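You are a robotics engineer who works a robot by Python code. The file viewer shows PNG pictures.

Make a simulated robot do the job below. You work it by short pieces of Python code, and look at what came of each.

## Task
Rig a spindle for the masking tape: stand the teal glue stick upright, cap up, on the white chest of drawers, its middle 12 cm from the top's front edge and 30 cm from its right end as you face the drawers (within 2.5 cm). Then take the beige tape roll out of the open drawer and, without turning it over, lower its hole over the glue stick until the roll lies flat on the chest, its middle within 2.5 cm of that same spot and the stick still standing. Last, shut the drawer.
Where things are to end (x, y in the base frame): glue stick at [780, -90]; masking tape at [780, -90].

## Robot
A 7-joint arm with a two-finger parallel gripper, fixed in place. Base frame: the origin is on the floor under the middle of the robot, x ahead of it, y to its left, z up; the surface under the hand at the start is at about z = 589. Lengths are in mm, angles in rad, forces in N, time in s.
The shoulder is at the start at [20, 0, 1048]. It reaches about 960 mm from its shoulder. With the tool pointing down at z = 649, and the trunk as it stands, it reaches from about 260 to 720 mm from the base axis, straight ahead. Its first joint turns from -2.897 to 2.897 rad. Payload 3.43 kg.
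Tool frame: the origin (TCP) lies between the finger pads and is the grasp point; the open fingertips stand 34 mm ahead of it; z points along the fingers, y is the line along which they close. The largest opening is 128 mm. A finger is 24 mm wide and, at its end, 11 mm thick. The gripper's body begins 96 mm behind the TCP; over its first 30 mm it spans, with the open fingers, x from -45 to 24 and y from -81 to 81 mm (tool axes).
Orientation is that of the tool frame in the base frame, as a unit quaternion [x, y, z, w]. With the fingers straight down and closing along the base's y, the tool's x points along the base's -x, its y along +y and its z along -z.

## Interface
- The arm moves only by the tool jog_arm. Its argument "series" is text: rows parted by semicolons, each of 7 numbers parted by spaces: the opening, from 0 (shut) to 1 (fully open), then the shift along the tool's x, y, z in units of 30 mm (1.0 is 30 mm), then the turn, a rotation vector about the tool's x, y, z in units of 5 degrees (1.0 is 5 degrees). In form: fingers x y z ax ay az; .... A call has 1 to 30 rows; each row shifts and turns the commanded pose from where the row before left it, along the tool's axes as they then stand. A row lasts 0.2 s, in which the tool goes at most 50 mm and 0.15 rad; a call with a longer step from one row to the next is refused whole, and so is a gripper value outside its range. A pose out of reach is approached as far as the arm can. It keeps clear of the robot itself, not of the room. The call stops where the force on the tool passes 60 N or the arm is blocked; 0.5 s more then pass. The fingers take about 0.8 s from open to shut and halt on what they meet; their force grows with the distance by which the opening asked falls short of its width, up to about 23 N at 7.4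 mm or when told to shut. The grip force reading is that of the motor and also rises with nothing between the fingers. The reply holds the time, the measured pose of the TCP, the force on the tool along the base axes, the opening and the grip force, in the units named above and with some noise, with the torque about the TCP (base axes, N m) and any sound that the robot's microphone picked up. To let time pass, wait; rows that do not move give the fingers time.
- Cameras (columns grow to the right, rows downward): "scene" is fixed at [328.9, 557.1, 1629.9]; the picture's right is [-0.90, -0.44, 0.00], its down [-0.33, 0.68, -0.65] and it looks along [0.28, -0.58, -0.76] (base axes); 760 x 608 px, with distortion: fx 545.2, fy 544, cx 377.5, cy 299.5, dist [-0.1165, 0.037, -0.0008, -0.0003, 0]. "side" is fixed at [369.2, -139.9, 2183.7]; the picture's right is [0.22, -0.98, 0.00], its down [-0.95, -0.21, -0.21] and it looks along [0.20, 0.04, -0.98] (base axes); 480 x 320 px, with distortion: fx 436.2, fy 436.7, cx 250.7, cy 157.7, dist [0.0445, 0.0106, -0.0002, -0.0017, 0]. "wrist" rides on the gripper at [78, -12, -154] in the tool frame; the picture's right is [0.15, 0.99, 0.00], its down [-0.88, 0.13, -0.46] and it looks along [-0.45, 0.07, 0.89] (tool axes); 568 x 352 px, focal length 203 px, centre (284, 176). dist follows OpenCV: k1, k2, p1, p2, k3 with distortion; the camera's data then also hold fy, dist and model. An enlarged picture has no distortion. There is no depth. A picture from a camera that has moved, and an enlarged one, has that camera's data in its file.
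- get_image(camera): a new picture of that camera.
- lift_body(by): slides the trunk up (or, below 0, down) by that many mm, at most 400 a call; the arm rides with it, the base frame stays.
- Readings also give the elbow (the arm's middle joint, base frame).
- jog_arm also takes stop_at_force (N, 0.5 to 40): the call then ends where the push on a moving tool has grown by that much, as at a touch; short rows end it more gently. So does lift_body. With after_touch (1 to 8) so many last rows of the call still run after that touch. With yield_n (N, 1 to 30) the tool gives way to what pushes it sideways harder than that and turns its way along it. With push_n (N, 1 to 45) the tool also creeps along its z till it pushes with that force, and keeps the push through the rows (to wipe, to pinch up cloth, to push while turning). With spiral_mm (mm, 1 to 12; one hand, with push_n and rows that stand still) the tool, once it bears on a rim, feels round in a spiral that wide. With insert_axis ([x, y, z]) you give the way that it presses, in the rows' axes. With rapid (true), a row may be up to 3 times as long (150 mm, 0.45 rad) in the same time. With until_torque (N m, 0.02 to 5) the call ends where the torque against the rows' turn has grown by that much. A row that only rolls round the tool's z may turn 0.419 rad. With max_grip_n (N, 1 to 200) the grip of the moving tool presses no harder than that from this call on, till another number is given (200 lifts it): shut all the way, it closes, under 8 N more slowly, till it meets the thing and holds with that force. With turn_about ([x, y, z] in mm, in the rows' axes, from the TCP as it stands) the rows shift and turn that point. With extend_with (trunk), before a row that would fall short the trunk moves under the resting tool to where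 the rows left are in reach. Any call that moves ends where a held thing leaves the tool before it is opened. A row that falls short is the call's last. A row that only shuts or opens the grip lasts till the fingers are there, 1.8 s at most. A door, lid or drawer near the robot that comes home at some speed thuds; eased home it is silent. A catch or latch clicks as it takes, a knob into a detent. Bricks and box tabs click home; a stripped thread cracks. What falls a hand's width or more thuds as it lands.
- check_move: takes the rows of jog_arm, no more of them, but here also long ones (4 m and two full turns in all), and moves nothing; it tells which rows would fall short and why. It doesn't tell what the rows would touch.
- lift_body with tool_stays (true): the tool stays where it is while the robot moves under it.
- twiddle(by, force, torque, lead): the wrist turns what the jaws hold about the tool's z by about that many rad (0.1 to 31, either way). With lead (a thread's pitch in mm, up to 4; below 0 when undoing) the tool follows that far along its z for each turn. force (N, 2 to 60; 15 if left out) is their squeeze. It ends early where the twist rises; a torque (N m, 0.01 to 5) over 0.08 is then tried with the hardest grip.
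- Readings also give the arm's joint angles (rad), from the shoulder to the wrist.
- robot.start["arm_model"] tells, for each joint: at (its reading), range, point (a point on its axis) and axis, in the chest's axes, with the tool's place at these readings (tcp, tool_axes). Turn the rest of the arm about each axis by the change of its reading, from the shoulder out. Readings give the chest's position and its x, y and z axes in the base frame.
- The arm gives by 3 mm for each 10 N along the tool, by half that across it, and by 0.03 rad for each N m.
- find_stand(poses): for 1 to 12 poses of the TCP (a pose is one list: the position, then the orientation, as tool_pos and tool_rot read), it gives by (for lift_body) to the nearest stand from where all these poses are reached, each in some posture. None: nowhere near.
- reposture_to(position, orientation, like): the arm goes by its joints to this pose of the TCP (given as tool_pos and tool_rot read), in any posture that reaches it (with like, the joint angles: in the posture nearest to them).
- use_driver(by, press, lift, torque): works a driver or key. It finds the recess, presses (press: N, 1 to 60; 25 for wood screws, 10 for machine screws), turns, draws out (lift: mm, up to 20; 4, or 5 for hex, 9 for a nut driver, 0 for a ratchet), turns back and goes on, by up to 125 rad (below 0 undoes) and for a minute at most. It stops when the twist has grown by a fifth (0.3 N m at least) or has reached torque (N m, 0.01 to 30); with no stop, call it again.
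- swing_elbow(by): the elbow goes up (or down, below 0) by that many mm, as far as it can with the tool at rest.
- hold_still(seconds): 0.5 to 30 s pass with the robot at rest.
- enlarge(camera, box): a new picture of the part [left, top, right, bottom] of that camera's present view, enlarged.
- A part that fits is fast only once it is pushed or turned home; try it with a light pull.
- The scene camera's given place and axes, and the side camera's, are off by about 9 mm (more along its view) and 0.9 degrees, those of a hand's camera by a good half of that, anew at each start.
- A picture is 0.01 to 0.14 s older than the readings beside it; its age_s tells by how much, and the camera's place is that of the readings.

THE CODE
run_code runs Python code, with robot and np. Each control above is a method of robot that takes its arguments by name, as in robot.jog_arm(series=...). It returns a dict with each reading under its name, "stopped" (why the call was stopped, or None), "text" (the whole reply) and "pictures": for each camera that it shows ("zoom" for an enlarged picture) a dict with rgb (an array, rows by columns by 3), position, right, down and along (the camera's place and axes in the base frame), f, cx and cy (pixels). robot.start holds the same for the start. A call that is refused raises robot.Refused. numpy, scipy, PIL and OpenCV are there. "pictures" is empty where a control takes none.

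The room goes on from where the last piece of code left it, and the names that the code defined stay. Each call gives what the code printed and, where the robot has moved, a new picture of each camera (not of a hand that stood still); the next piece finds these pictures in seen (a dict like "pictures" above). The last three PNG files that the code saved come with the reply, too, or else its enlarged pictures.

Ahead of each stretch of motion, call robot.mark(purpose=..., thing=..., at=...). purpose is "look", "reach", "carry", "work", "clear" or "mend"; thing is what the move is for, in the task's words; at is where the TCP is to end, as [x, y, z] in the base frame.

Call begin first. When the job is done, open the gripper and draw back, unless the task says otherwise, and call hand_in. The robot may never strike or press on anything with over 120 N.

Request:
begin()

```text
The code runs in /workdir/runs/start0.
time: 0.0
tool_pos: [549.8, -31.1, 1163.0]
tool_rot: [0.0, 1.0, 0.0, 0.0]
contact_force: [0.4, -0.1, -0.4]
moment: [0.01, 0.02, -0.02]
gripper_width: 128.1
gripper_force: 0.1
joint angles: [-0.003, 0.433, -0.099, 1.087, 0.042, 1.623, -0.086]
elbow: [202.7, -2.9, 1359.3]
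trunk travel left (down, up): [-112.0, 212.0]
chest position: [0.7, -1.2, 1048.6]
chest axes: [[1.0, -0.0002, 0.0], [0.0002, 1.0, 0.0], [0.0, 0.0, 1.0]]
at 0 s; pictures: scene, wrist, side
```

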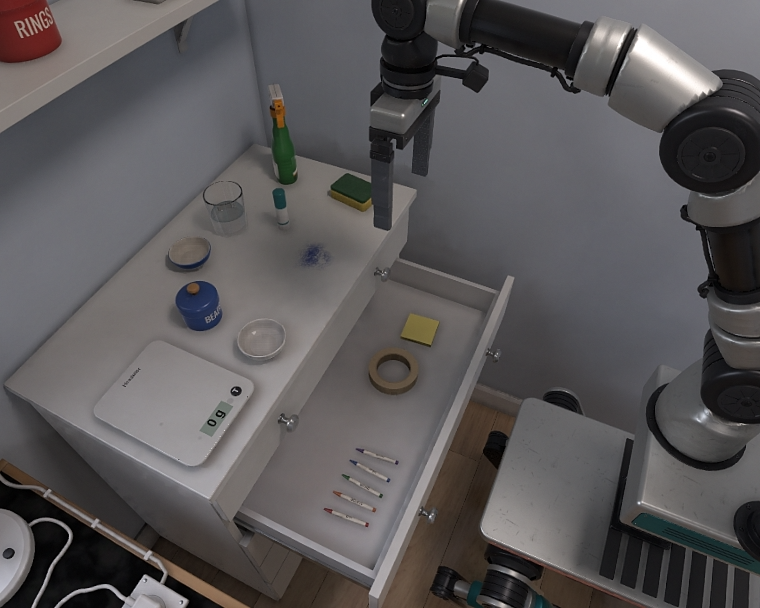

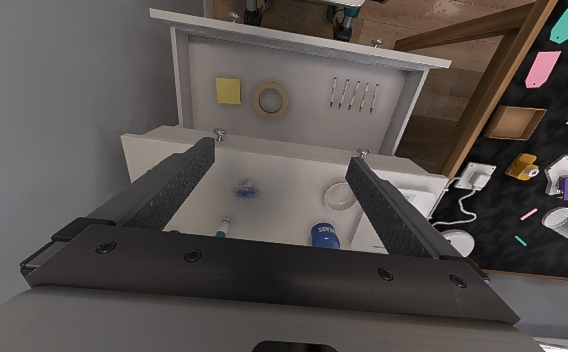

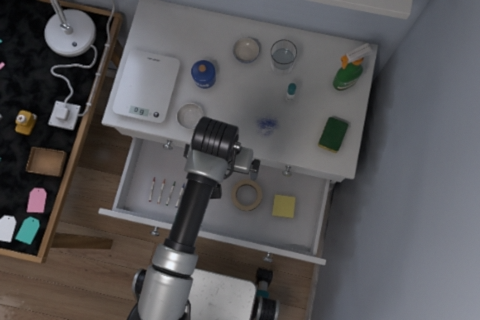

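```python
import numpy as np, cv2
from PIL import Image
print(robot.start.keys())
for k,v in robot.start.items():
    if k not in('pictures',): print(k, v)
for c,p in robot.start['pictures'].items():
    print(c, {k:(v if k!='rgb' else v.shape) for k,v in p.items()})
z1=robot.enlarge(camera='scene', box=[230,160,360,280])
z2=robot.enlarge(camera='scene', box=[340,310,460,410])
z3=robot.enlarge(camera='side', box=[220,60,330,230])
print(z1['text'], z1['pictures'].keys())
for z in (z1,z2,z3):
    p=z['pictures']['zoom']; print({k:(v if k!='rgb' else v.shape) for k,v in p.items()})
```

```text
dict_keys(['stopped', 'text', 'time', 'tool_pos', 'tool_rot', 'contact_force', 'moment', 'gripper_width', 'gripper_force', 'joint angles', 'elbow', 'trunk travel left (down, up)', 'chest position', 'chest axes', 'pictures', 'arm_model'])
stopped None
text time: 0.0
tool_pos: [549.8, -31.1, 1163.0]
tool_rot: [0.0, 1.0, 0.0, 0.0]
contact_force: [0.4, -0.1, -0.4]
moment: [0.01, 0.02, -0.02]
gripper_width: 128.1
gripper_force: 0.1
joint angles: [-0.003, 0.433, -0.099, 1.087, 0.042, 1.623, -0.086]
elbow: [202.7, -2.9, 1359.3]
trunk travel left (down, up): [-112.0, 212.0]
chest position: [0.7, -1.2, 1048.6]
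chest axes: [[1.0, -0.0002, 0.0], [0.0002, 1.0, 0.0], [0.0, 0.0, 1.0]]
time 0.0
tool_pos [549.8, -31.1, 1163.0]
tool_rot [0.0, 1.0, 0.0, 0.0]
contact_force [0.4, -0.1, -0.4]
moment [0.01, 0.02, -0.02]
gripper_width 128.1
gripper_force 0.1
joint angles [-0.003, 0.433, -0.099, 1.087, 0.042, 1.623, -0.086]
elbow [202.7, -2.9, 1359.3]
trunk travel left (down, up) [-112.0, 212.0]
chest position [0.7, -1.2, 1048.6]
chest axes [[1.0, -0.0002, 0.0], [0.0002, 1.0, 0.0], [0.0, 0.0, 1.0]]
arm_model {'at': [-0.00419, 0.43249, -0.10018, 1.08821, 0.04224, 1.62281, -0.08482], 'range': [[-2.86234, 2.86234], [-1.46608, 2.05949], [-2.56563, 2.56563], [0.03491, 2.56563], [-2.86234, 2.86234], [-2.00713, 2.00713], [-3.00197, 3.00197]], 'point': [[20.0, 0.0, -150.0], [20.0, 0.0, 0.0], [65.3, 0.2, 98.1], [203.4, -2.8, 311.8], [313.1, -10.6, 353.6], [549.9, -30.8, 366.0], [550.0, -30.7, 296.0]], 'axis': [[0.0, 0.0, -1.0], [-0.0042, 1.0, 0.0], [0.4191, 0.0017, 0.9079], [0.0867, 0.9953, -0.0419], [0.9951, -0.0845, 0.052], [0.0846, 0.9964, 0.0002], [0.0001, 0.0002, -1.0]], 'slides': [False, False, False, False, False, False, False], 'tcp': [550.0, -30.7, 115.0], 'tool_axes': [[-1.0, 0.0, -0.0001], [0.0, 1.0, 0.0002], [0.0001, 0.0002, -1.0]]}
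scene {'position': array([ 328.9,  557.1, 1629.9]), 'right': array([-0.8988, -0.4384,  0.    ]), 'down': array([-0.3336,  0.684 , -0.6488]), 'along': array([ 0.2844, -0.5831, -0.761 ]), 'f': 545.2, 'cx': 377.5, 'cy': 299.5, 'fy': 544.0, 'dist': array([-0.1165,  0.037 , -0.0008, -0.0003,  0.    ]), 'model': 'radial', 'age_s': 0.081, 'rgb': (608, 760, 3)}
wrist {'position': array([ 473.5,  -42.4, 1317.1]), 'right': array([-1.460e-01,  9.893e-01,  5.000e-04]), 'down': array([0.8807, 0.1298, 0.4555]), 'along': array([ 0.4506,  0.0669, -0.8902]), 'f': 202.6, 'cx': 284.0, 'cy': 176.0, 'age_s': 0.101, 'rgb': (352, 568, 3)}
side {'position': array([ 369.2, -139.9, 2183.7]), 'right': array([ 0.2179, -0.976 ,  0.    ]), 'down': array([-0.955 , -0.2132, -0.2061]), 'along': array([ 0.2011,  0.0449, -0.9785]), 'f': 436.2, 'cx': 250.7, 'cy': 157.7, 'fy': 436.7, 'dist': array([ 0.0445,  0.0106, -0.0002, -0.0017,  0.    ]), 'model': 'radial', 'age_s': 0.106, 'rgb': (320, 480, 3)}
4.96 times; it has an f, cx and cy of its own dict_keys(['zoom'])
{'position': array([ 328.9,  557.1, 1629.9]), 'right': array([-0.8988, -0.4384,  0.    ]), 'down': array([-0.3336,  0.684 , -0.6488]), 'along': array([ 0.2844, -0.5831, -0.761 ]), 'f': 2702.9, 'cx': 794.5, 'cy': 703.5, 'age_s': 0.081, 'rgb': (607, 760, 3)}
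{'position': array([ 328.9,  557.1, 1629.9]), 'right': array([-0.8988, -0.4384,  0.    ]), 'down': array([-0.3336,  0.684 , -0.6488]), 'along': array([ 0.2844, -0.5831, -0.761 ]), 'f': 3270.2, 'cx': 243.7, 'cy': -63.2, 'age_s': 0.081, 'rgb': (607, 760, 3)}
{'position': array([ 369.2, -139.9, 2183.7]), 'right': array([ 0.2179, -0.976 ,  0.    ]), 'down': array([-0.955 , -0.2132, -0.2061]), 'along': array([ 0.2011,  0.0449, -0.9785]), 'f': 823.5, 'cx': 194.1, 'cy': 183.7, 'age_s': 0.106, 'rgb': (320, 480, 3)}
at 0 s; pictures: 002_zoom.png, 003_zoom.png, 004_zoom.png
```

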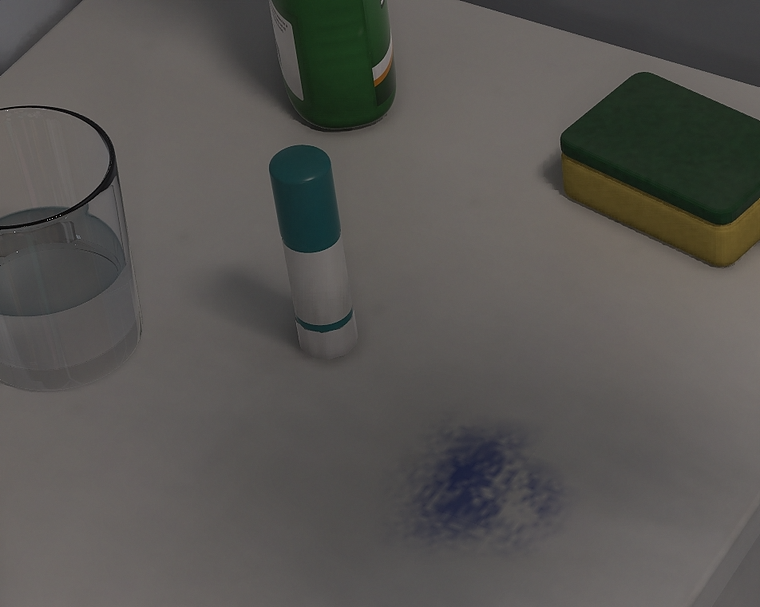

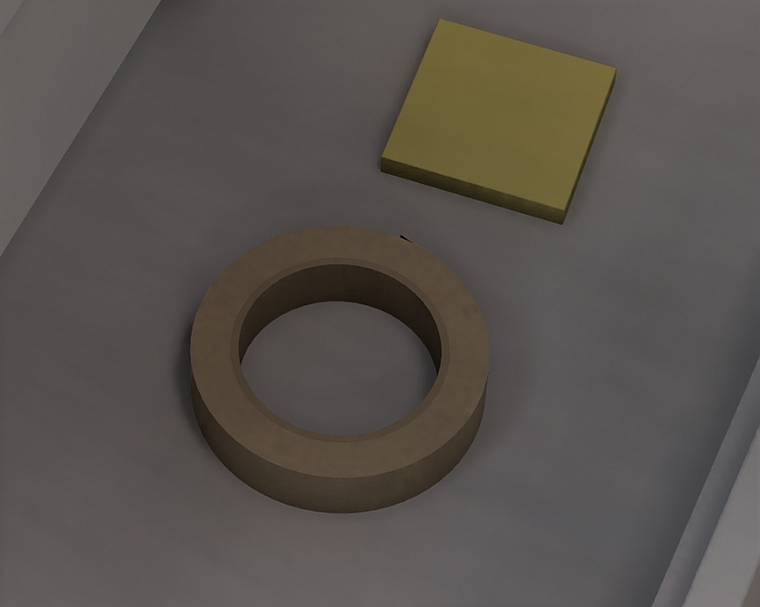

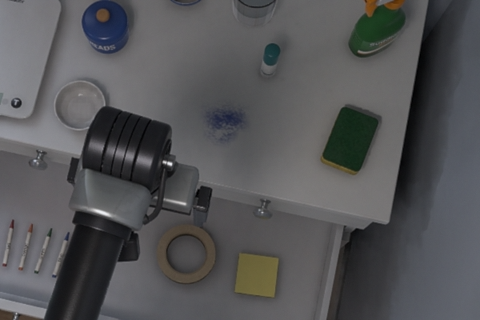

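```python
Z={'s1':z1['pictures']['zoom'],'s2':z2['pictures']['zoom'],'d1':z3['pictures']['zoom']}
def zoom(name,cam,box):
    r=robot.enlarge(camera=cam, box=box); Z[name]=r['pictures']['zoom']; p=Z[name]
    print(name,p['f'],p['cx'],p['cy'],p['rgb'].shape); return p
def ray(p,u,v):
    if 'dist' in p:
        K=np.array([[p['f'],0,p['cx']],[0,p.get('fy',p['f']),p['cy']],[0,0,1]])
        x,y=cv2.undistortPoints(np.array([[[u,v]]],float),K,np.array(p['dist']))[0,0]
    else:
        x=(u-p['cx'])/p['f']; y=(v-p['cy'])/p['f']
    d=x*p['right']+y*p['down']+p['along']
    return np.array(p['position'],float), d/np.linalg.norm(d)
def tri(*rs):
    A=np.zeros((3,3));b=np.zeros(3)
    for o,d in rs:
        M=np.eye(3)-np.outer(d,d);A+=M;b+=M@o
    X=np.linalg.solve(A,b)
    return X,[round(float(np.linalg.norm(np.cross(X-o,d))),1) for o,d in rs]
def atz(p,u,v,z):
    o,d=ray(p,u,v); return o+d*(z-o[2])/d[2]
def proj(p,X):
    d=np.array(X,float)-p['position']; x=d@p['right']/(d@p['along']); y=d@p['down']/(d@p['along'])
    if 'dist' in p:
        k1,k2,p1,p2,k3=p['dist']; r2=x*x+y*y; s=1+k1*r2+k2*r2*r2+k3*r2**3
        x,y=x*s+2*p1*x*y+p2*(r2+2*x*x), y*s+p1*(r2+2*y*y)+2*p2*x*y
    return np.array([p['f']*x+p['cx'],p.get('fy',p['f'])*y+p['cy']])
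zoom('w1','wrist',[110,0,310,124])
zoom('w2','wrist',[110,120,310,244])
zoom('w3','wrist',[280,20,480,144])
```

```text
w1 575.1 494.1 499.6 (352, 568, 3)
w2 575.1 494.1 159.0 (352, 568, 3)
w3 575.1 11.5 442.8 (352, 568, 3)
at 0 s; pictures: 005_zoom.png, 006_zoom.png, 007_zoom.png
```

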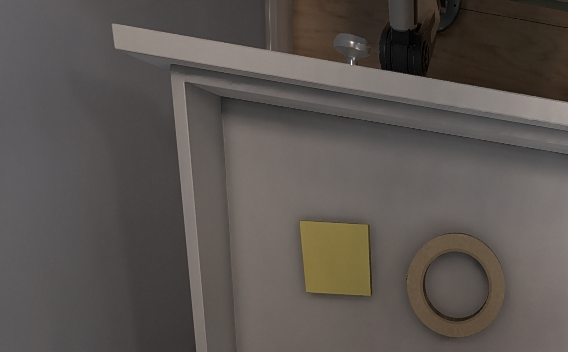

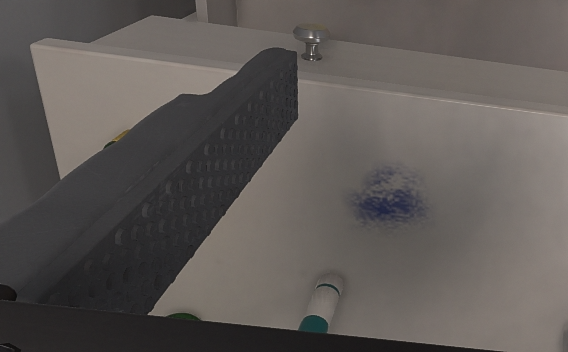

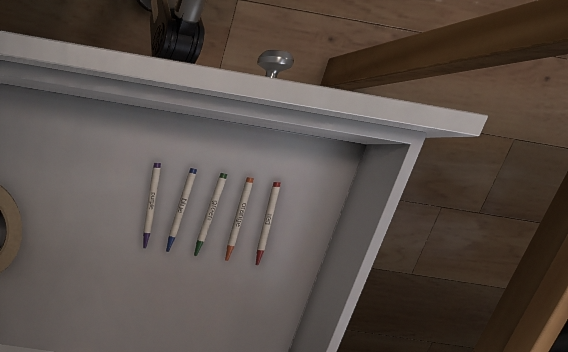

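```python
zoom('d2','side',[250,65,370,145])
zoom('d3','side',[220,150,370,250])
zoom('d4','side',[80,110,260,240])
```

```text
d2 1749.0 2.5 370.5 (320, 480, 3)
d3 1398.1 98.3 24.7 (320, 480, 3)
d4 1076.2 437.1 117.4 (320, 480, 3)
at 0 s; pictures: 008_zoom.png, 009_zoom.png, 010_zoom.png
```

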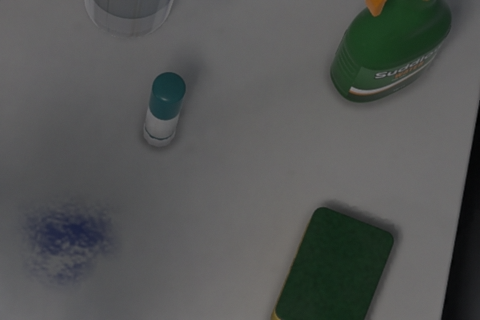

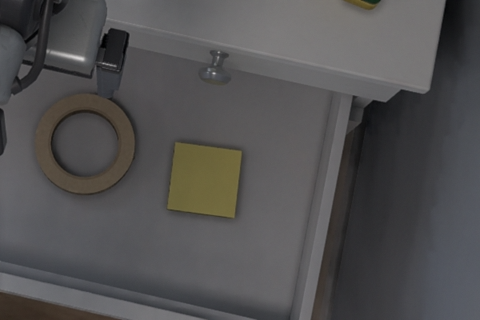

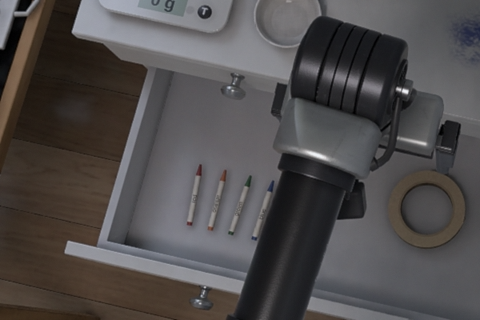

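```python
zoom('s3','scene',[320,160,540,380])
zoom('s4','scene',[190,390,460,606])
zoom('s5','scene',[0,120,330,420])
```

```text
s3 1476.8 234.4 385.1 (607, 760, 3)
s4 1426.8 525.2 -238.7 (607, 760, 3)
s5 1036.1 806.6 363.1 (607, 760, 3)
at 0 s; pictures: 011_zoom.png, 012_zoom.png, 013_zoom.png
```

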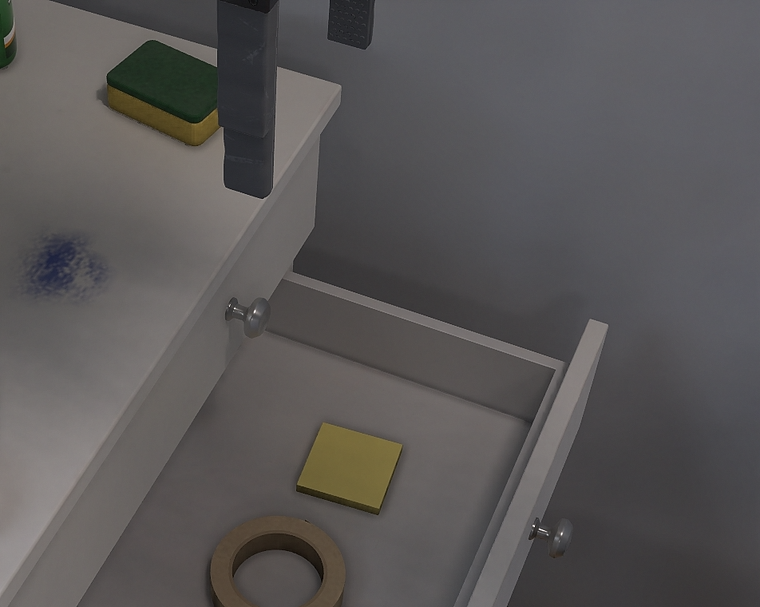

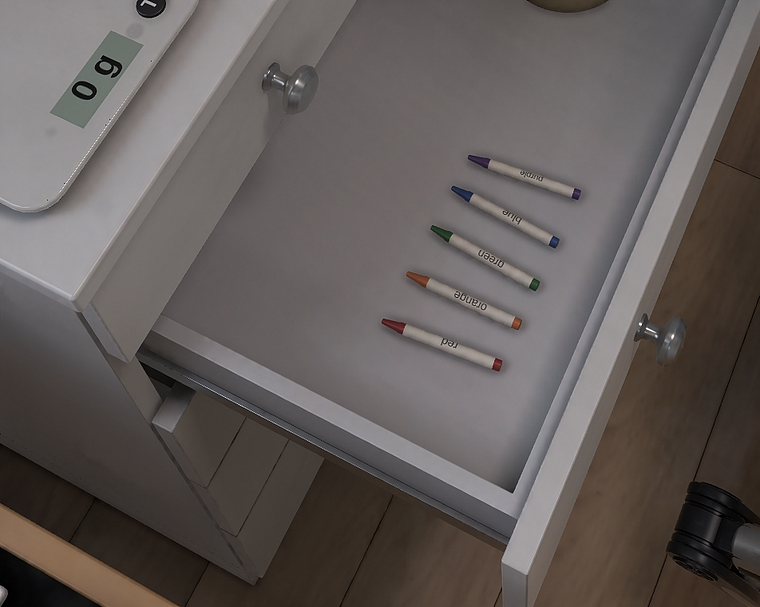

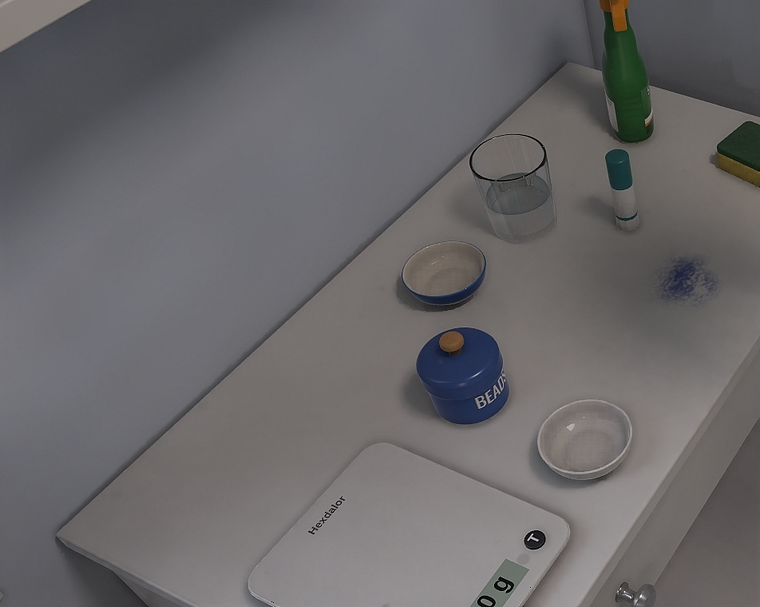

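```python
from scipy.optimize import least_squares
from scipy.spatial.transform import Rotation as Rot
obs={
'topFR':[('s3',341,86),('w2',30,44),('d3',429,90)],
'pA':[('s2',441,19),('w1',306,292),('d3',242,151)],
'pB':[('s2',616,68),('w1',300,221),('d3',235,216)],
'pC':[('s2',565,210),('w1',368,224),('d3',167,208)],
'pD':[('s2',381,157),('w1',370,295),('d3',175,143)],
'dfRo':[('s3',607,325),('w1',111,24)],
'dfRi':[('s3',590,319),('w1',113,48)],
'dfLo':[('s4',526,574),('w3',488,116),('d4',65,253)],
'dfLi':[('s4',502,562),('w3',479,135),('d4',68,241)],
'kUR':[('s3',257,317),('w2',311,32),('d3',214,75)],
'kUL':[('s4',301,89),('d4',233,92)],
'kR':[('s3',560,538),('w1',351,44)],
'kL':[('s4',671,340),('w3',275,59),('d4',202,303)],
'redtip':[('s4',382,322),('w3',257,265),('d4',200,164)],
'redend':[('s4',502,365),('w3',277,182),('d4',189,226)],
'greentip':[('s4',431,228),('w3',196,256),('d4',250,175)],
'gluetop':[('s1',300,163),('d2',169,84)],
'topFL':[('s4',75,300),('d4',72,33)],
'tape':[('s2',340,349),('w1',456,285),('d3',85,143)],
}
for k,o in obs.items():
    X,e=tri(*[ray(Z[n],u,v) for n,u,v in o]); print(k,X.round(1),e)
def corr(p,c):
    q=dict(p); R=Rot.from_rotvec(c[3:6]).as_matrix()
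    q['position']=p['position']+c[:3]
    for a in('right','down','along'): q[a]=R@p[a]
    return q
keys=list(obs)
X0=np.array([tri(*[ray(Z[n],u,v) for n,u,v in obs[k]])[0] for k in keys])
ci={'s':0,'d':1,'w':2}
def res(x):
    C=x[:18].reshape(3,6);X=x[18:].reshape(-1,3);r=[]
    for k,P in zip(keys,X):
        for n,u,v in obs[k]:
            r+=list((proj(corr(Z[n],C[ci[n[0]]]),P)-[u,v])/1.3)
    for i,s in enumerate([1,1,.55]):
        r+=list(C[i,:3]/(6*s))+list(C[i,3:]/(np.radians(.55)*s))
    return np.array(r)
sol=least_squares(res,np.r_[np.zeros(18),X0.ravel()],x_scale='jac')
C=sol.x[:18].reshape(3,6);XX=dict(zip(keys,sol.x[18:].reshape(-1,3)))
print(C[:,:3].round(1),np.degrees(C[:,3:]).round(2),sol.cost)
for k in keys: print(k,XX[k].round(1))
Zc={n:corr(p,C[ci[n[0]]]) for n,p in Z.items()}
for P in ([537.8,44,1129],[561.8,44,1129],[537.8,33,1129],[537.8,-95,1129],[561.8,-95,1129]):
    print(P,proj(Z['s3'],P).round(1),proj(Zc['s3'],P).round(1),proj(Zc['d3'],P).round(1),proj(Zc['w2'],P).round(1))
```

```text
topFR [ 671.4 -407.4  831.2] [23.5, 9.5, 17.1]
pA [ 608.9 -257.6  564.8] [23.9, 6.8, 17.1]
pB [ 531.9 -263.9  568. ] [24.9, 9.0, 15.9]
pC [ 523.1 -185.   571.9] [24.3, 8.9, 15.7]
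pD [ 600.6 -179.   567.8] [24.1, 6.9, 17.2]
dfRo [ 403.3 -367.5  704.8] [19.6, 19.6]
dfRi [ 419.  -371.6  700. ] [19.3, 19.3]
dfLo [388.4 392.5 699.4] [18.5, 6.8, 13.0]
dfLi [404.3 393.1 698.5] [17.8, 6.9, 12.1]
kUR [ 655.3 -201.2  740.1] [21.3, 6.0, 15.5]
kUL [650.8 210.3 753.1] [14.1, 14.1]
kR [ 375.1 -188.8  630.1] [18.7, 18.7]
kL [364.2 207.3 624.1] [21.7, 9.1, 13.9]
redtip [561.9 274.5 583.8] [18.1, 6.4, 13.8]
redend [468.9 264.2 588. ] [19.3, 6.5, 14.5]
greentip [563.  197.2 581.5] [18.9, 6.7, 14.4]
gluetop [ 884.9 -152.4  929.9] [13.6, 13.6]
topFL [659.8 409.5 850.6] [11.2, 11.2]
tape [572.7 -76.1 587.7] [23.0, 8.7, 15.1]
[[-9.8  3.5 13.8]
 [ 1.9 -0.1 -9.3]
 [ 2.4 -1.  -1.4]] [[-0.66  0.53 -0.79]
 [ 0.19 -0.32  0.21]
 [-0.22 -0.05 -0.07]] 15.101429482634183
topFR [ 656.4 -394.1  865.1]
pA [ 596.5 -251.2  606. ]
pB [ 522.4 -257.9  606.7]
pC [ 514.7 -182.4  607.1]
pD [ 590.2 -176.1  605.4]
dfRo [ 389.1 -383.   705.6]
dfRi [ 405.1 -384.9  703.8]
dfLo [386.1 387.1 702.4]
dfLi [401.8 387.4 701.7]
kUR [ 641.8 -196.3  776. ]
kUL [640.3 204.3 773.9]
kR [ 362.2 -198.9  636.3]
kL [361.2 201.5 634.5]
redtip [557.  266.4 596.9]
redend [465.2 256.9 599.2]
greentip [557.3 189.7 598.6]
gluetop [ 864.6 -151.3  959.6]
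topFL [652.7 402.2 862.1]
tape [564.3 -77.3 619.5]
[537.8, 44, 1129] [308.6 194.1] [264.2 214. ] [-86.   55.1] [719.3 103.8]
[561.8, 44, 1129] [265.3 180. ] [221.9 200.1] [-78.2  25.1] [698.2 164.4]
[537.8, 33, 1129] [317.5 180.9] [273.  200.9] [-72.   58.3] [688.6  99.4]
[537.8, -95, 1129] [410.9  41.9] [365.5  64.2] [91.9 95. ] [315.3  46.6]
[561.8, -95, 1129] [371.   30.5] [326.5  52.8] [98.9 64.6] [315.  112.9]
at 0 s; pictures: none, as the robot has not moved
```

```python
zoom('s6','scene',[340,135,467,237])
zoom('d5','side',[210,135,290,189])
zoom('w4','wrist',[290,120,470,232])
```

```text
s6 3172.2 226.3 971.5 (607, 760, 3)
d5 2585.3 244.1 134.5 (320, 480, 3)
w4 636.7 -17.7 176.0 (352, 568, 3)
at 0 s; pictures: 014_zoom.png, 015_zoom.png, 016_zoom.png
```

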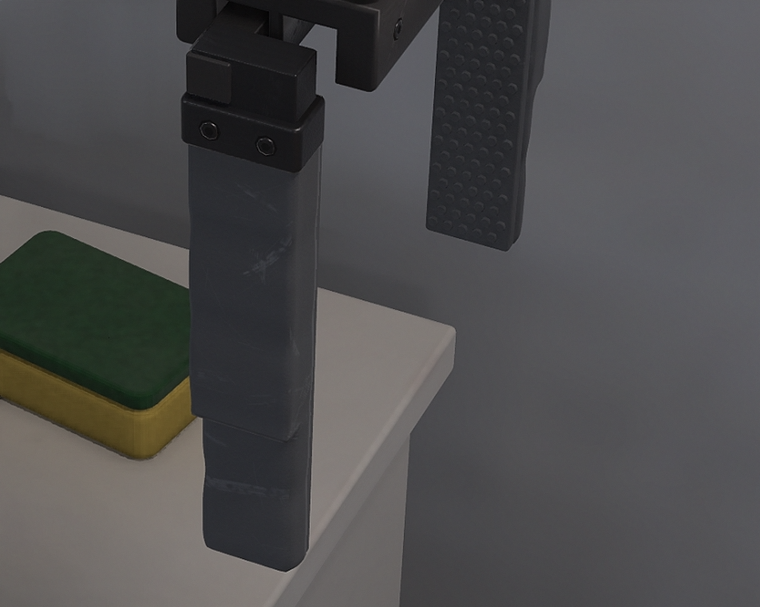

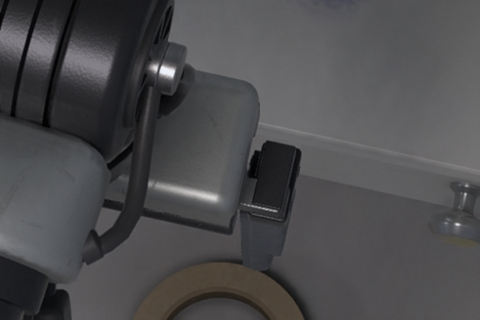

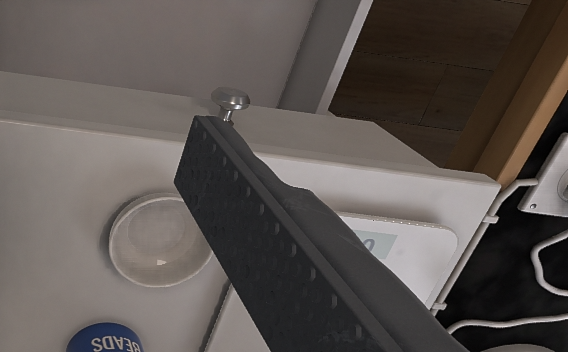

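```python
obs['topFL'].append(('w4',501,184)); obs['kUL'].append(('w4',230,97))
obs['topFR'].append(('s6',455,328))
known=[([561.8,-95.0,1129],[('s6',426,229),('w2',298,118)]),
([537.8,-95.0,1129],[('s6',509,251),('w2',297,52),('d5',242,267)]),
([537.8,33.1,1129],[('s6',308,548),('w4',195,116)]),
([561.8,33.1,1129],[('w4',174,182)])]
def res(x):
    C=x[:18].reshape(3,6);X=x[18:].reshape(-1,3);r=[]
    D=dict(zip(keys,X))
    for k,P in zip(keys,X):
        for n,u,v in obs[k]:
            r+=list((proj(corr(Z[n],C[ci[n[0]]]),P)-[u,v])/1.3)
    for P,o in known:
        for n,u,v in o:
            r+=list((proj(corr(Z[n],C[ci[n[0]]]),P)-[u,v])/3)
    for a,b in [('topFR','topFL'),('dfRo','dfLo'),('dfRi','dfLi'),('kR','kL'),('kUR','kUL'),('pA','pB'),('pC','pD')]:
        r.append((D[a][2]-D[b][2])/1.0)
    for i,s in enumerate([1,1,.55]):
        r+=list(C[i,:3]/(7*s))+list(C[i,3:]/(np.radians(.6)*s))
    return np.array(r)
sol=least_squares(res,sol.x,x_scale='jac')
C=sol.x[:18].reshape(3,6);XX=dict(zip(keys,sol.x[18:].reshape(-1,3)))
print(C[:,:3].round(1),np.degrees(C[:,3:]).round(2),sol.cost)
cov=np.linalg.inv(sol.jac.T@sol.jac); sd=np.sqrt(np.diag(cov))[18:].reshape(-1,3)
for k,s in zip(keys,sd): print(k,XX[k].round(1),s.round(1))
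Zc={n:corr(p,C[ci[n[0]]]) for n,p in Z.items()}
for P,o in known:
    for n,u,v in o: print(n,(proj(Zc[n],P)-[u,v]).round(1))
```

```text
[[-13.2   4.9  11.8]
 [  3.8   0.9 -14.1]
 [  3.    1.6  -8.2]] [[-0.3   0.39 -0.78]
 [ 0.35 -0.23  0.2 ]
 [ 0.02  0.01 -0.09]] 19.227617110092822
topFR [ 657.  -390.4  855.9] [1.9 2.7 2.8]
pA [ 596.8 -246.2  595.7] [2.3 2.4 4.7]
pB [ 522.5 -253.2  595.8] [2.2 2.5 4.7]
pC [ 514.9 -177.6  596.3] [2.1 2.1 4.6]
pD [ 590.3 -170.5  596.1] [2.2 2.1 4.6]
dfRo [ 388.5 -379.   694.9] [2.1 3.3 4.2]
dfRi [ 404.6 -380.2  694. ] [2.1 3.4 4.2]
dfLo [385.6 393.7 695. ] [2.4 2.7 4.1]
dfLi [401.3 394.1 694.2] [2.4 2.7 4.1]
kUR [ 642.1 -192.1  766.5] [1.9 1.8 3.2]
kUL [640.4 209.4 766.3] [2.  1.8 3.2]
kR [ 361.6 -194.   626. ] [2.2 2.3 4.5]
kL [360.6 207.8 626.1] [2.3 2.1 4.4]
redtip [557.3 273.1 588.7] [2.6 2.3 5. ]
redend [465.2 263.6 590.9] [2.4 2.3 4.9]
greentip [557.5 196.1 590.1] [2.4 2.1 5. ]
gluetop [ 864.6 -147.3  952.7] [2.2 1.9 2.4]
topFL [653.  407.7 855.8] [2.3 2.5 2.7]
tape [564.6 -71.9 610.1] [2.1 1.9 4.5]
s6 [-0.7 -0.1]
w2 [1.2 0.5]
s6 [0. 2.]
w2 [ 1.6 -1.9]
d5 [-0.9 -1.8]
s6 [ 2.  -1.1]
w4 [-0.8 -1. ]
w4 [-1.9  2.4]
at 0 s; pictures: none, as the robot has not moved
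```

```python
from PIL import ImageDraw
def circ(c,r,z,n=60): 
    t=np.linspace(0,2*np.pi,n); return np.c_[c[0]+r*np.cos(t),c[1]+r*np.sin(t),np.full(n,z)]
def overlay(p,curves,name,sc=1,gain=1.5):
    im=Image.fromarray(np.clip(p['rgb']*gain,0,255).astype(np.uint8)); im=im.resize((im.width*sc,im.height*sc),Image.BICUBIC); d=ImageDraw.Draw(im)
    for cv in curves:
        for P in cv:
            u,v=(proj(p,P)+.5)*sc-.5; d.ellipse([u-.8,v-.8,u+.8,v+.8],fill=(255,0,0))
    im.save(name)
S0={c:corr(p,C[{'scene':0,'side':1,'wrist':2}[c]]) for c,p in robot.start['pictures'].items()}
print('glass rim',tri(ray(Zc['s5'],508,157),ray(S0['side'],284,52)))
print('glass r',np.linalg.norm(atz(Zc['s5'],470,160,950)-atz(Zc['s5'],546,154,950))/2)
print('stick base',atz(Zc['s1'],328,338,856),atz(Zc['d2'],159,132,856),atz(Zc['w2'],329,284,856))
print('stick dia',np.linalg.norm(atz(Zc['s1'],270,168,950)-atz(Zc['s1'],331,162,950)))
for nm,pts in {'outer':[(191,350),(490,352),(340,226),(340,477)],'inner':[(238,348),(442,349),(340,264),(340,436)]}.items():
    P=np.array([atz(Zc['s2'],u,v,610.5) for u,v in pts]); print(nm,P.mean(0).round(1),np.linalg.norm(P[0]-P[1]),np.linalg.norm(P[2]-P[3]))
print('bottle',atz(Zc['s1'],342,100,856),'sponge',atz(Zc['s1'],722,266,856),atz(Zc['s1'],564,196,856),'stain',atz(Zc['s1'],480,485,856),'bowl',atz(Zc['s5'],585,435,880))
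g=tri(ray(Zc['s5'],508,157),ray(S0['side'],284,52))[0]
overlay(Zc['s1'],[circ([864.6,-147.3],12.5,856,24),circ([864.6,-147.3],12.5,952,24),circ(g,40,g[2]),circ([780,-90],55,856)],'o1.png')
overlay(Zc['s2'],[circ([564.6,-71.9],55,610.5),circ([564.6,-71.9],55,586.5),circ([564.6,-71.9],38,610.5),circ([564.6,-71.9],38,586.5)],'o2.png')
```

```text
glass rim (array([ 969.37903764, -100.31008872,  948.09461948]), [0.8, 0.8])
glass r 39.37360030766729
stick base [ 866.21142855 -149.74588013  856.        ] [ 863.96943998 -147.83404331  856.        ] [ 867.64962898 -149.35835745  856.        ]
stick dia 24.53921042298446
outer [564.5 -71.5 610.5] 112.01098766840357 111.73314799484079
inner [564.7 -71.8 610.5] 76.47007245528782 76.58472861272057
bottle [ 948.33389371 -295.68637893  856.        ] sponge [ 734.06290301 -266.31058422  856.        ] [ 820.32912344 -278.70698347  856.        ] stain [762.82422865 -99.92829329 856.        ] bowl [732.93453163 135.04867241 880.        ]
at 0 s; pictures: o1.png, o2.png
```

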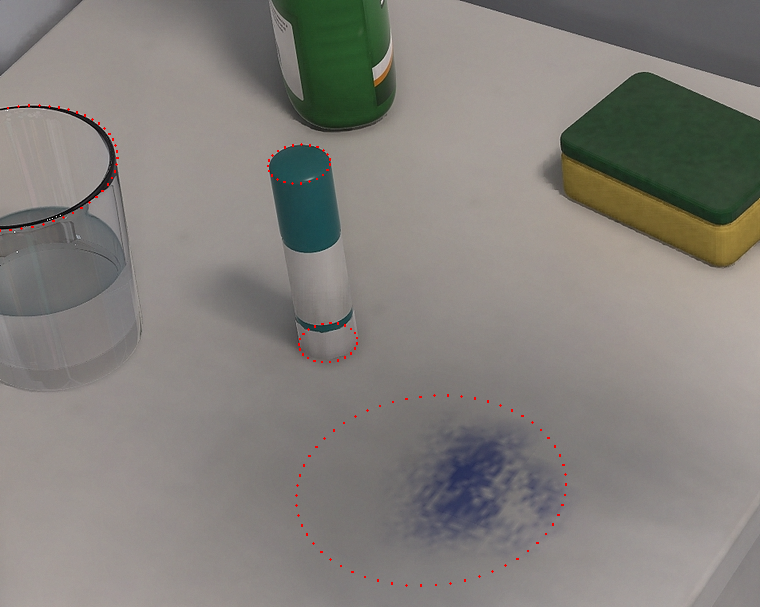

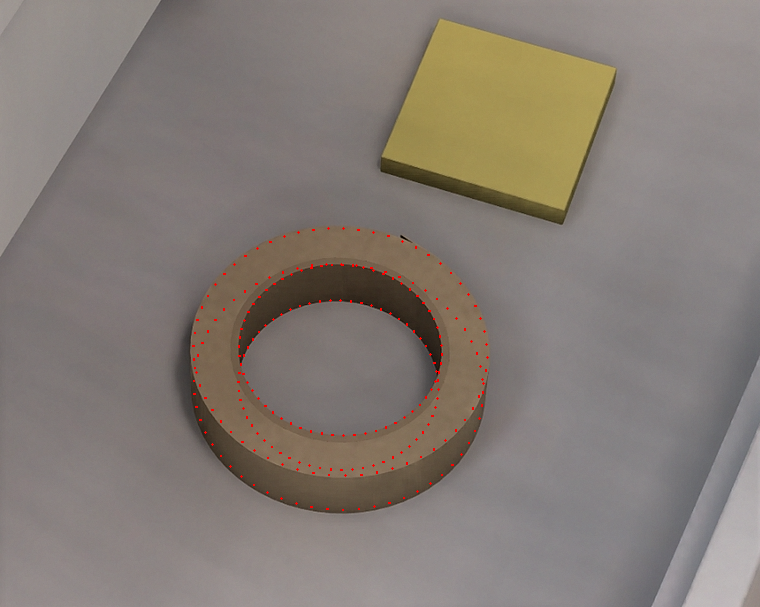

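```python
from scipy.spatial.transform import Slerp
from scipy.special import comb
R0=np.diag([-1.,1,-1])
def ori(tilt,yaw=0): return Rot.from_euler('z',yaw,degrees=True).as_matrix()@Rot.from_euler('y',-tilt,degrees=True).as_matrix()@R0
def quat(R): return list(Rot.from_matrix(R).as_quat())
def pose_of(r): return np.array(r['tool_pos'],float),Rot.from_quat(r['tool_rot']).as_matrix()
def rows_of(p,R,poses):
    out=[]
    for q,Q,g in poses:
        d=R.T@(q-p)/30; w=np.degrees(Rot.from_matrix(R.T@Q).as_rotvec())/5
        out.append(' '.join('%.4f'%x for x in [g,*d,*w])); p,R=q,Q
    return '; '.join(out)
def ease(n,a=.25):
    t=(np.arange(n)+.5)/n; v=np.sin(np.minimum(1,np.minimum(t,1-t)/a)*np.pi/2); return np.cumsum(v)/v.sum()
def bez(ctrl,Ra,Rb,ga,gb,n,rspan=(0,1),gspan=(0,1),a=.25):
    ctrl=np.array(ctrl,float);m=len(ctrl)-1;t=np.linspace(0,1,600)
    P=sum(comb(m,i)*(t**i*(1-t)**(m-i))[:,None]*ctrl[i] for i in range(m+1))
    L=np.r_[0,np.cumsum(np.linalg.norm(np.diff(P,axis=0),axis=1))];L/=L[-1]
    sl=Slerp([0,1],Rot.from_matrix([Ra,Rb]));out=[]
    for s in ease(n,a):
        q=np.array([np.interp(s,L,P[:,k]) for k in range(3)])
        f=lambda sp:float(np.clip((s-sp[0])/(sp[1]-sp[0]),0,1))
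        out.append((q,sl(f(rspan)).as_matrix(),ga+(gb-ga)*f(gspan)))
    return out
def steps(p,R,poses):
    d=[];w=[]
    for q,Q,g in poses:
        d.append(np.linalg.norm(q-p));w.append(Rot.from_matrix(R.T@Q).magnitude());p,R=q,Q
    return round(max(d),1),round(max(w),3)
last=robot.start
Rs=ori(45,-8); Rt=ori(18,-7)
stick=np.array([865.,-148.,906.]); spot=np.array([779.,-90.,906.])
Tg=stick-10*Rs[:,2]; Tp=spot-10*Rs[:,2]
Tt=np.array([564.6,-71.8,601])-24*Rt[:,2]; Tt2=np.array([779,-90,869])-24*Rt[:,2]
P=[list(Tg)+quat(Rs),list(Tp)+quat(Rs),list(Tt)+quat(Rt),list(Tt2)+quat(Rt),list(Tt2+[0,0,130])+quat(Rt),[355,7,690]+quat(ori(12)),[645,7,690]+quat(ori(35))]
print(robot.find_stand(poses=[[float(x) for x in p] for p in P])['text'])
p,R=pose_of(last)
seq=[(np.array(x[:3]),Rot.from_quat(x[3:]).as_matrix(),1) for x in P]
print(robot.check_move(series=rows_of(p,R,seq))['text'])
pre=Tg-60*Rs[:,2]
path1=bez([p,pre-90*Rs[:,2],pre],R,Rs,1,.5,12,rspan=(0,.92),gspan=(0,.8))
print(pre,steps(p,R,path1)); print(robot.check_move(series=rows_of(p,R,path1))['text'])
```

```text
by: None
every row is in reach
[ 815.98423134 -141.11128296  955.49747468] (np.float64(36.1), 0.088)
every row is in reach
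at 0 s; pictures: scene, wrist, side
```

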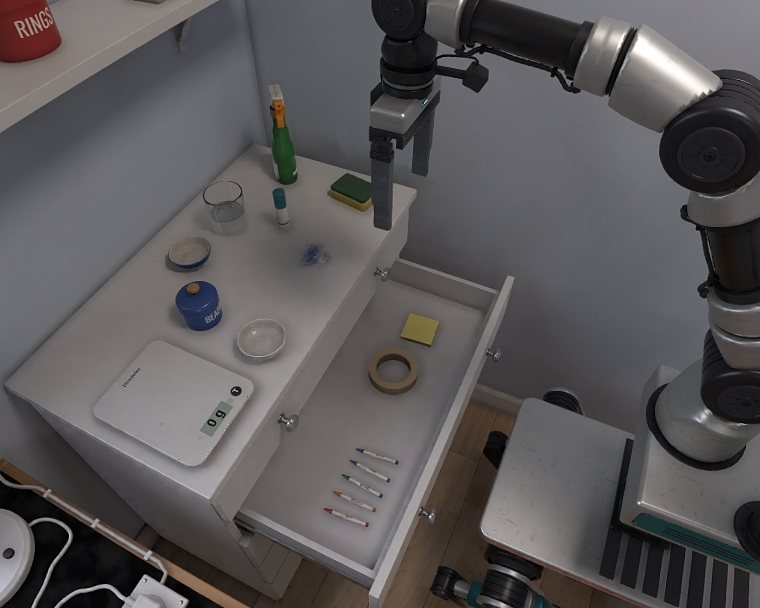

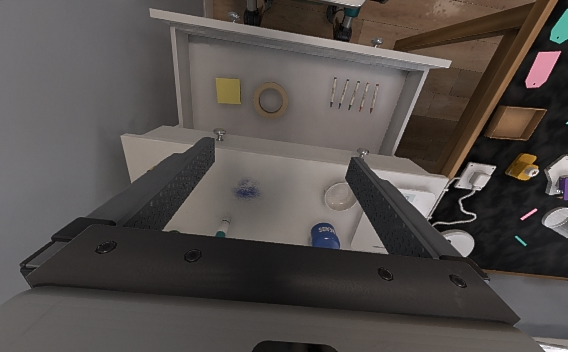

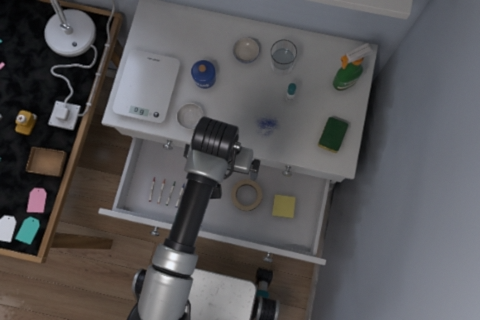

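```python
for x in P: print(np.round(x[:3]),robot.find_stand(poses=[[float(v) for v in x]])['text'])
for t in (15,18,20,22,25):
    Q=ori(t,-7)
    a=np.array([564.6,-71.8,601])-24*Q[:,2]; b=np.array([779,-90,869])-24*Q[:,2]
    print(t,[robot.find_stand(poses=[[float(v) for v in list(x)+quat(Q)]])['text'] for x in (a,b,b+[0,0,125])], 'cam',(a+Q@[78,-12,-154]).round())
for t in (45,50,55):
    Q=ori(t,-8); print(t,robot.find_stand(poses=[[float(v) for v in list(stick-10*Q[:,2])+quat(Q)]])['text'])
```

```text
[ 858. -147.  913.] by: 0.0
[772. -89. 913.] by: 0.0
[557. -71. 624.] by: 0.0
[772. -89. 892.] by: None
[ 772.  -89. 1022.] by: None
[355   7 690] by: 0.0
[645   7 690] by: 0.0
15 ['by: 0.0', 'by: None', 'by: None'] cam [443. -69. 753.]
18 ['by: 0.0', 'by: None', 'by: None'] cam [435. -68. 746.]
20 ['by: 0.0', 'by: 0.0', 'by: 200.0'] cam [430. -67. 742.]
22 ['by: 0.0', 'by: 0.0', 'by: 200.0'] cam [425. -67. 737.]
25 ['by: 0.0', 'by: 0.0', 'by: 200.0'] cam [418. -66. 729.]
45 by: 0.0
50 by: 0.0
55 by: 0.0
at 0 s; pictures: scene, wrist, side
```

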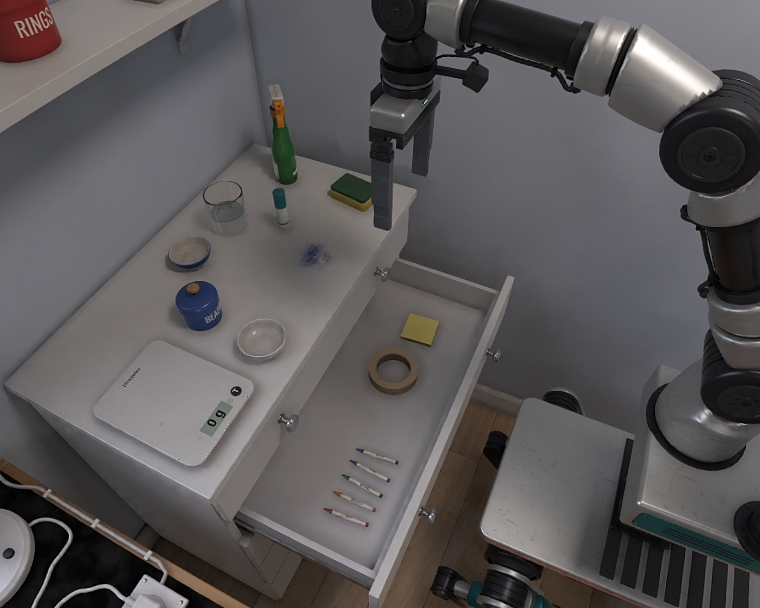

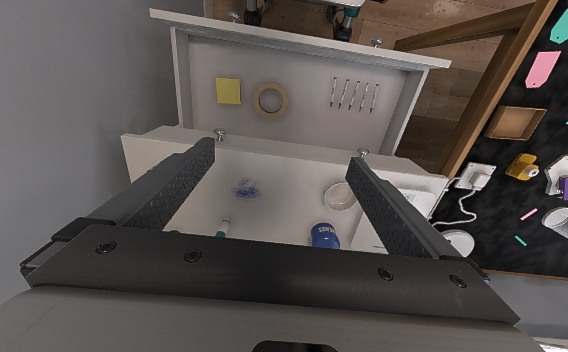

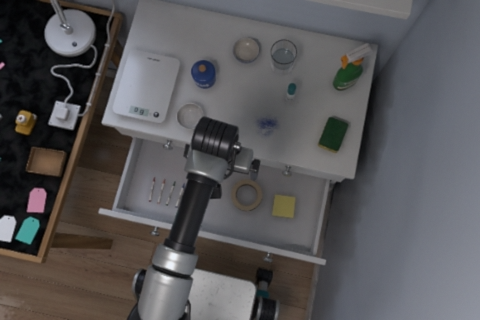

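```python
def go(poses,start=None,**kw):
    global last,cmd
    p,R=start if start is not None else pose_of(last)
    last=robot.jog_arm(series=rows_of(p,R,poses),**kw)
    cmd=(poses[-1][0],poses[-1][1])
    print(last['text']); q,Q=pose_of(last)
    print('err',(q-cmd[0]).round(1),np.degrees(Rot.from_matrix(Q@cmd[1].T).as_rotvec()).round(2))
    return last
robot.mark(purpose='reach',thing='glue stick',at=[float(v) for v in Tg])
r1=go(path1)
Wc=C[2]
Rstart=pose_of(robot.start)[1]
def wcorr(p,R):
    M=R@Rstart.T
    return corr(p,np.r_[M@Wc[:3],M@Wc[3:]])
w=wcorr(robot.get_image(camera='wrist')['pictures']['wrist'],pose_of(last)[1])
overlay(w,[circ([865,-148],12.5,856,24),circ([865,-148],12.5,952,24),circ([779,-90],12.5,856,24)],'o1.png',2)
zoom('s7','scene',[240,120,400,248])
overlay(Z['s7'],[],'o2.png')
```

```text
time: 2.9
tool_pos: [815.0, -140.8, 955.7]
tool_rot: [0.065, 0.922, -0.026, 0.381]
contact_force: [0.0, -0.3, 0.0]
moment: [0.01, 0.02, -0.02]
gripper_width: 63.9
gripper_force: 0.1
joint angles: [0.161, 0.874, -0.047, 1.14, 0.182, 0.349, -0.18]
elbow: [316.7, -52.9, 1249.5]
joints allow a turn about the tool's z of: [3.665, -3.665]
trunk travel left (down, up): [-112.0, 212.0]
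chest position: [0.7, -1.2, 1048.6]
chest axes: [[1.0, 0.0, 0.0], [0.0, 1.0, 0.0], [0.0, 0.0, 1.0]]
err [-1.   0.3  0.2] [ 0.1   0.09 -0.03]
s7 2512.4 650.2 844.6 (607, 760, 3)
at 3 s; pictures: scene, wrist, side, o1.png, o2.png
```

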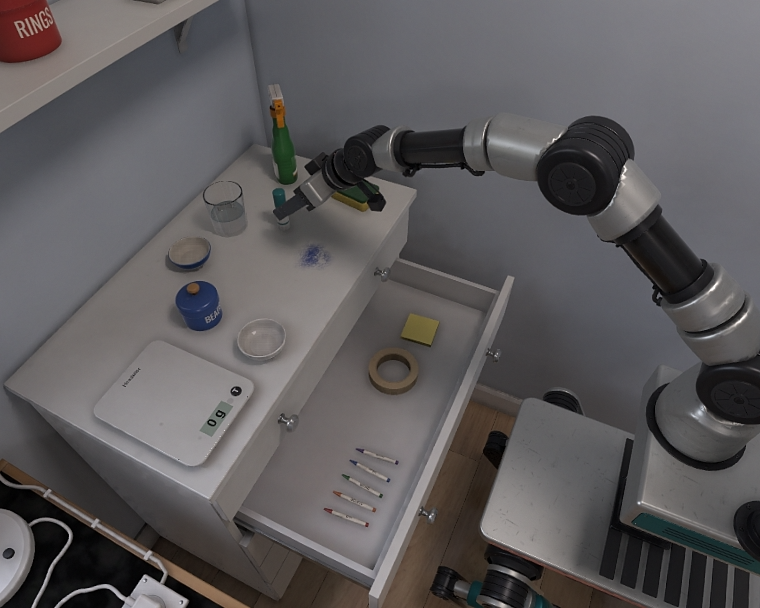

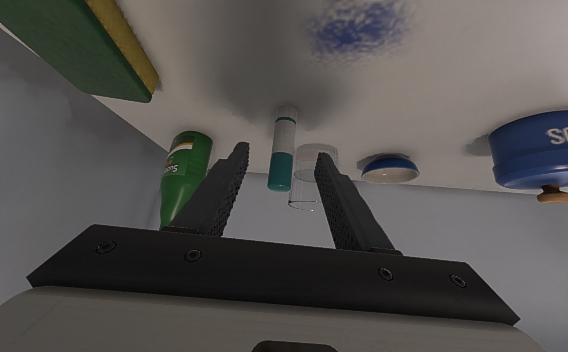

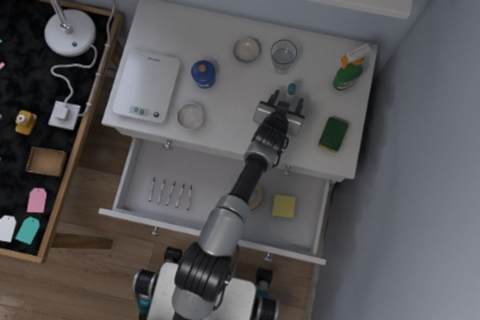

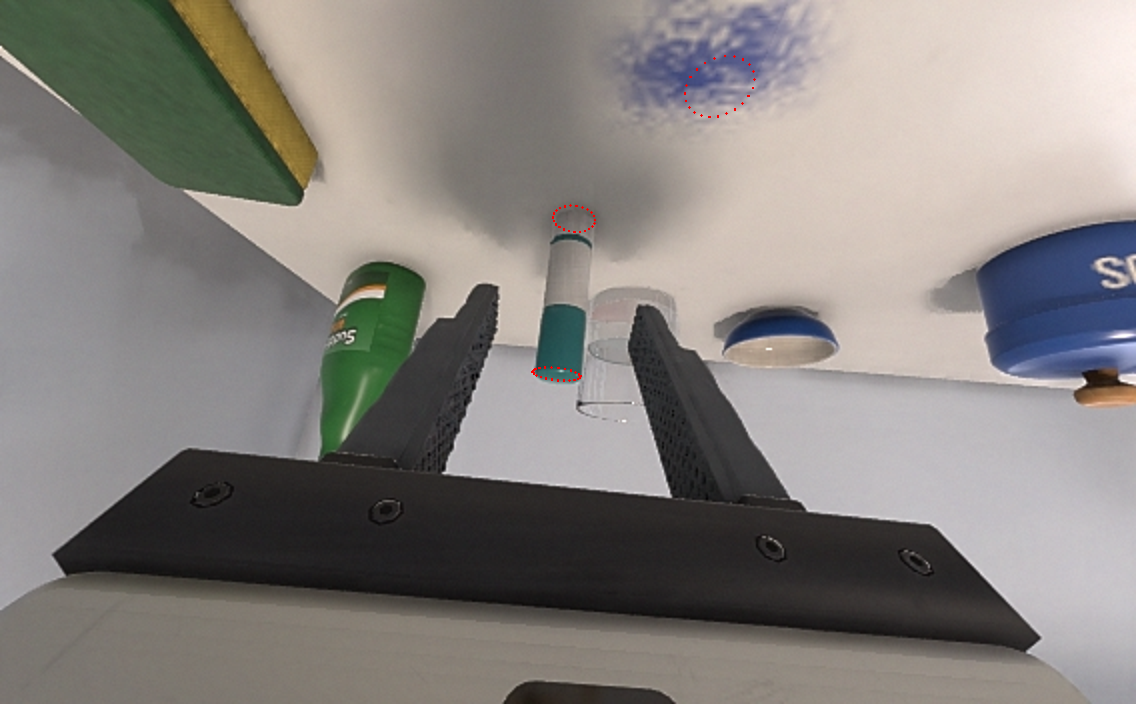

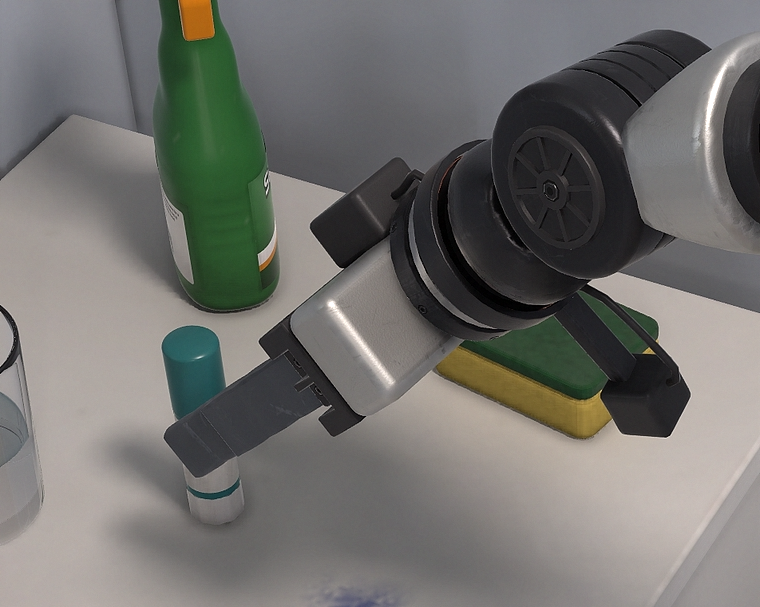

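```python
stick=np.array([865.,-147.7,905.]); Tg=stick-10*Rs[:,2]
p,R=cmd
path=bez([p,Tg],R,Rs,.5,.36,5,a=.4)+[(Tg,Rs,.36),(Tg,Rs,0)]
r2=go(path,start=cmd,max_grip_n=14)
zoom('s8','scene',[230,150,357,252]); overlay(corr(Z['s8'],C[0]),[circ([865,-148],12.5,856,24),circ([865,-148],12.5,952,24)],'o2.png')
```

```text
time: 5.7
tool_pos: [858.6, -145.0, 912.2]
tool_rot: [0.066, 0.923, -0.026, 0.379]
contact_force: [0.3, -1.0, -0.1]
mean force: [0.06, 0.01, 0.02]
moment: [0.0, -0.03, 0.02]
gripper_width: 23.5
gripper_force: 12.7
joint angles: [0.154, 1.08, -0.063, 0.871, 0.178, 0.414, -0.154]
elbow: [350.2, -51.5, 1184.1]
joints allow a turn about the tool's z of: [3.665, -3.491]
trunk travel left (down, up): [-112.0, 212.0]
chest position: [0.7, -1.2, 1048.6]
chest axes: [[1.0, 0.0, 0.0], [0.0, 1.0, 0.0], [0.0, 0.0, 1.0]]
err [0.6 1.7 0.1] [ 0.17  0.34 -0.13]
s8 3161.4 874.1 882.8 (607, 760, 3)
at 6 s; pictures: scene, wrist, side, o2.png
```

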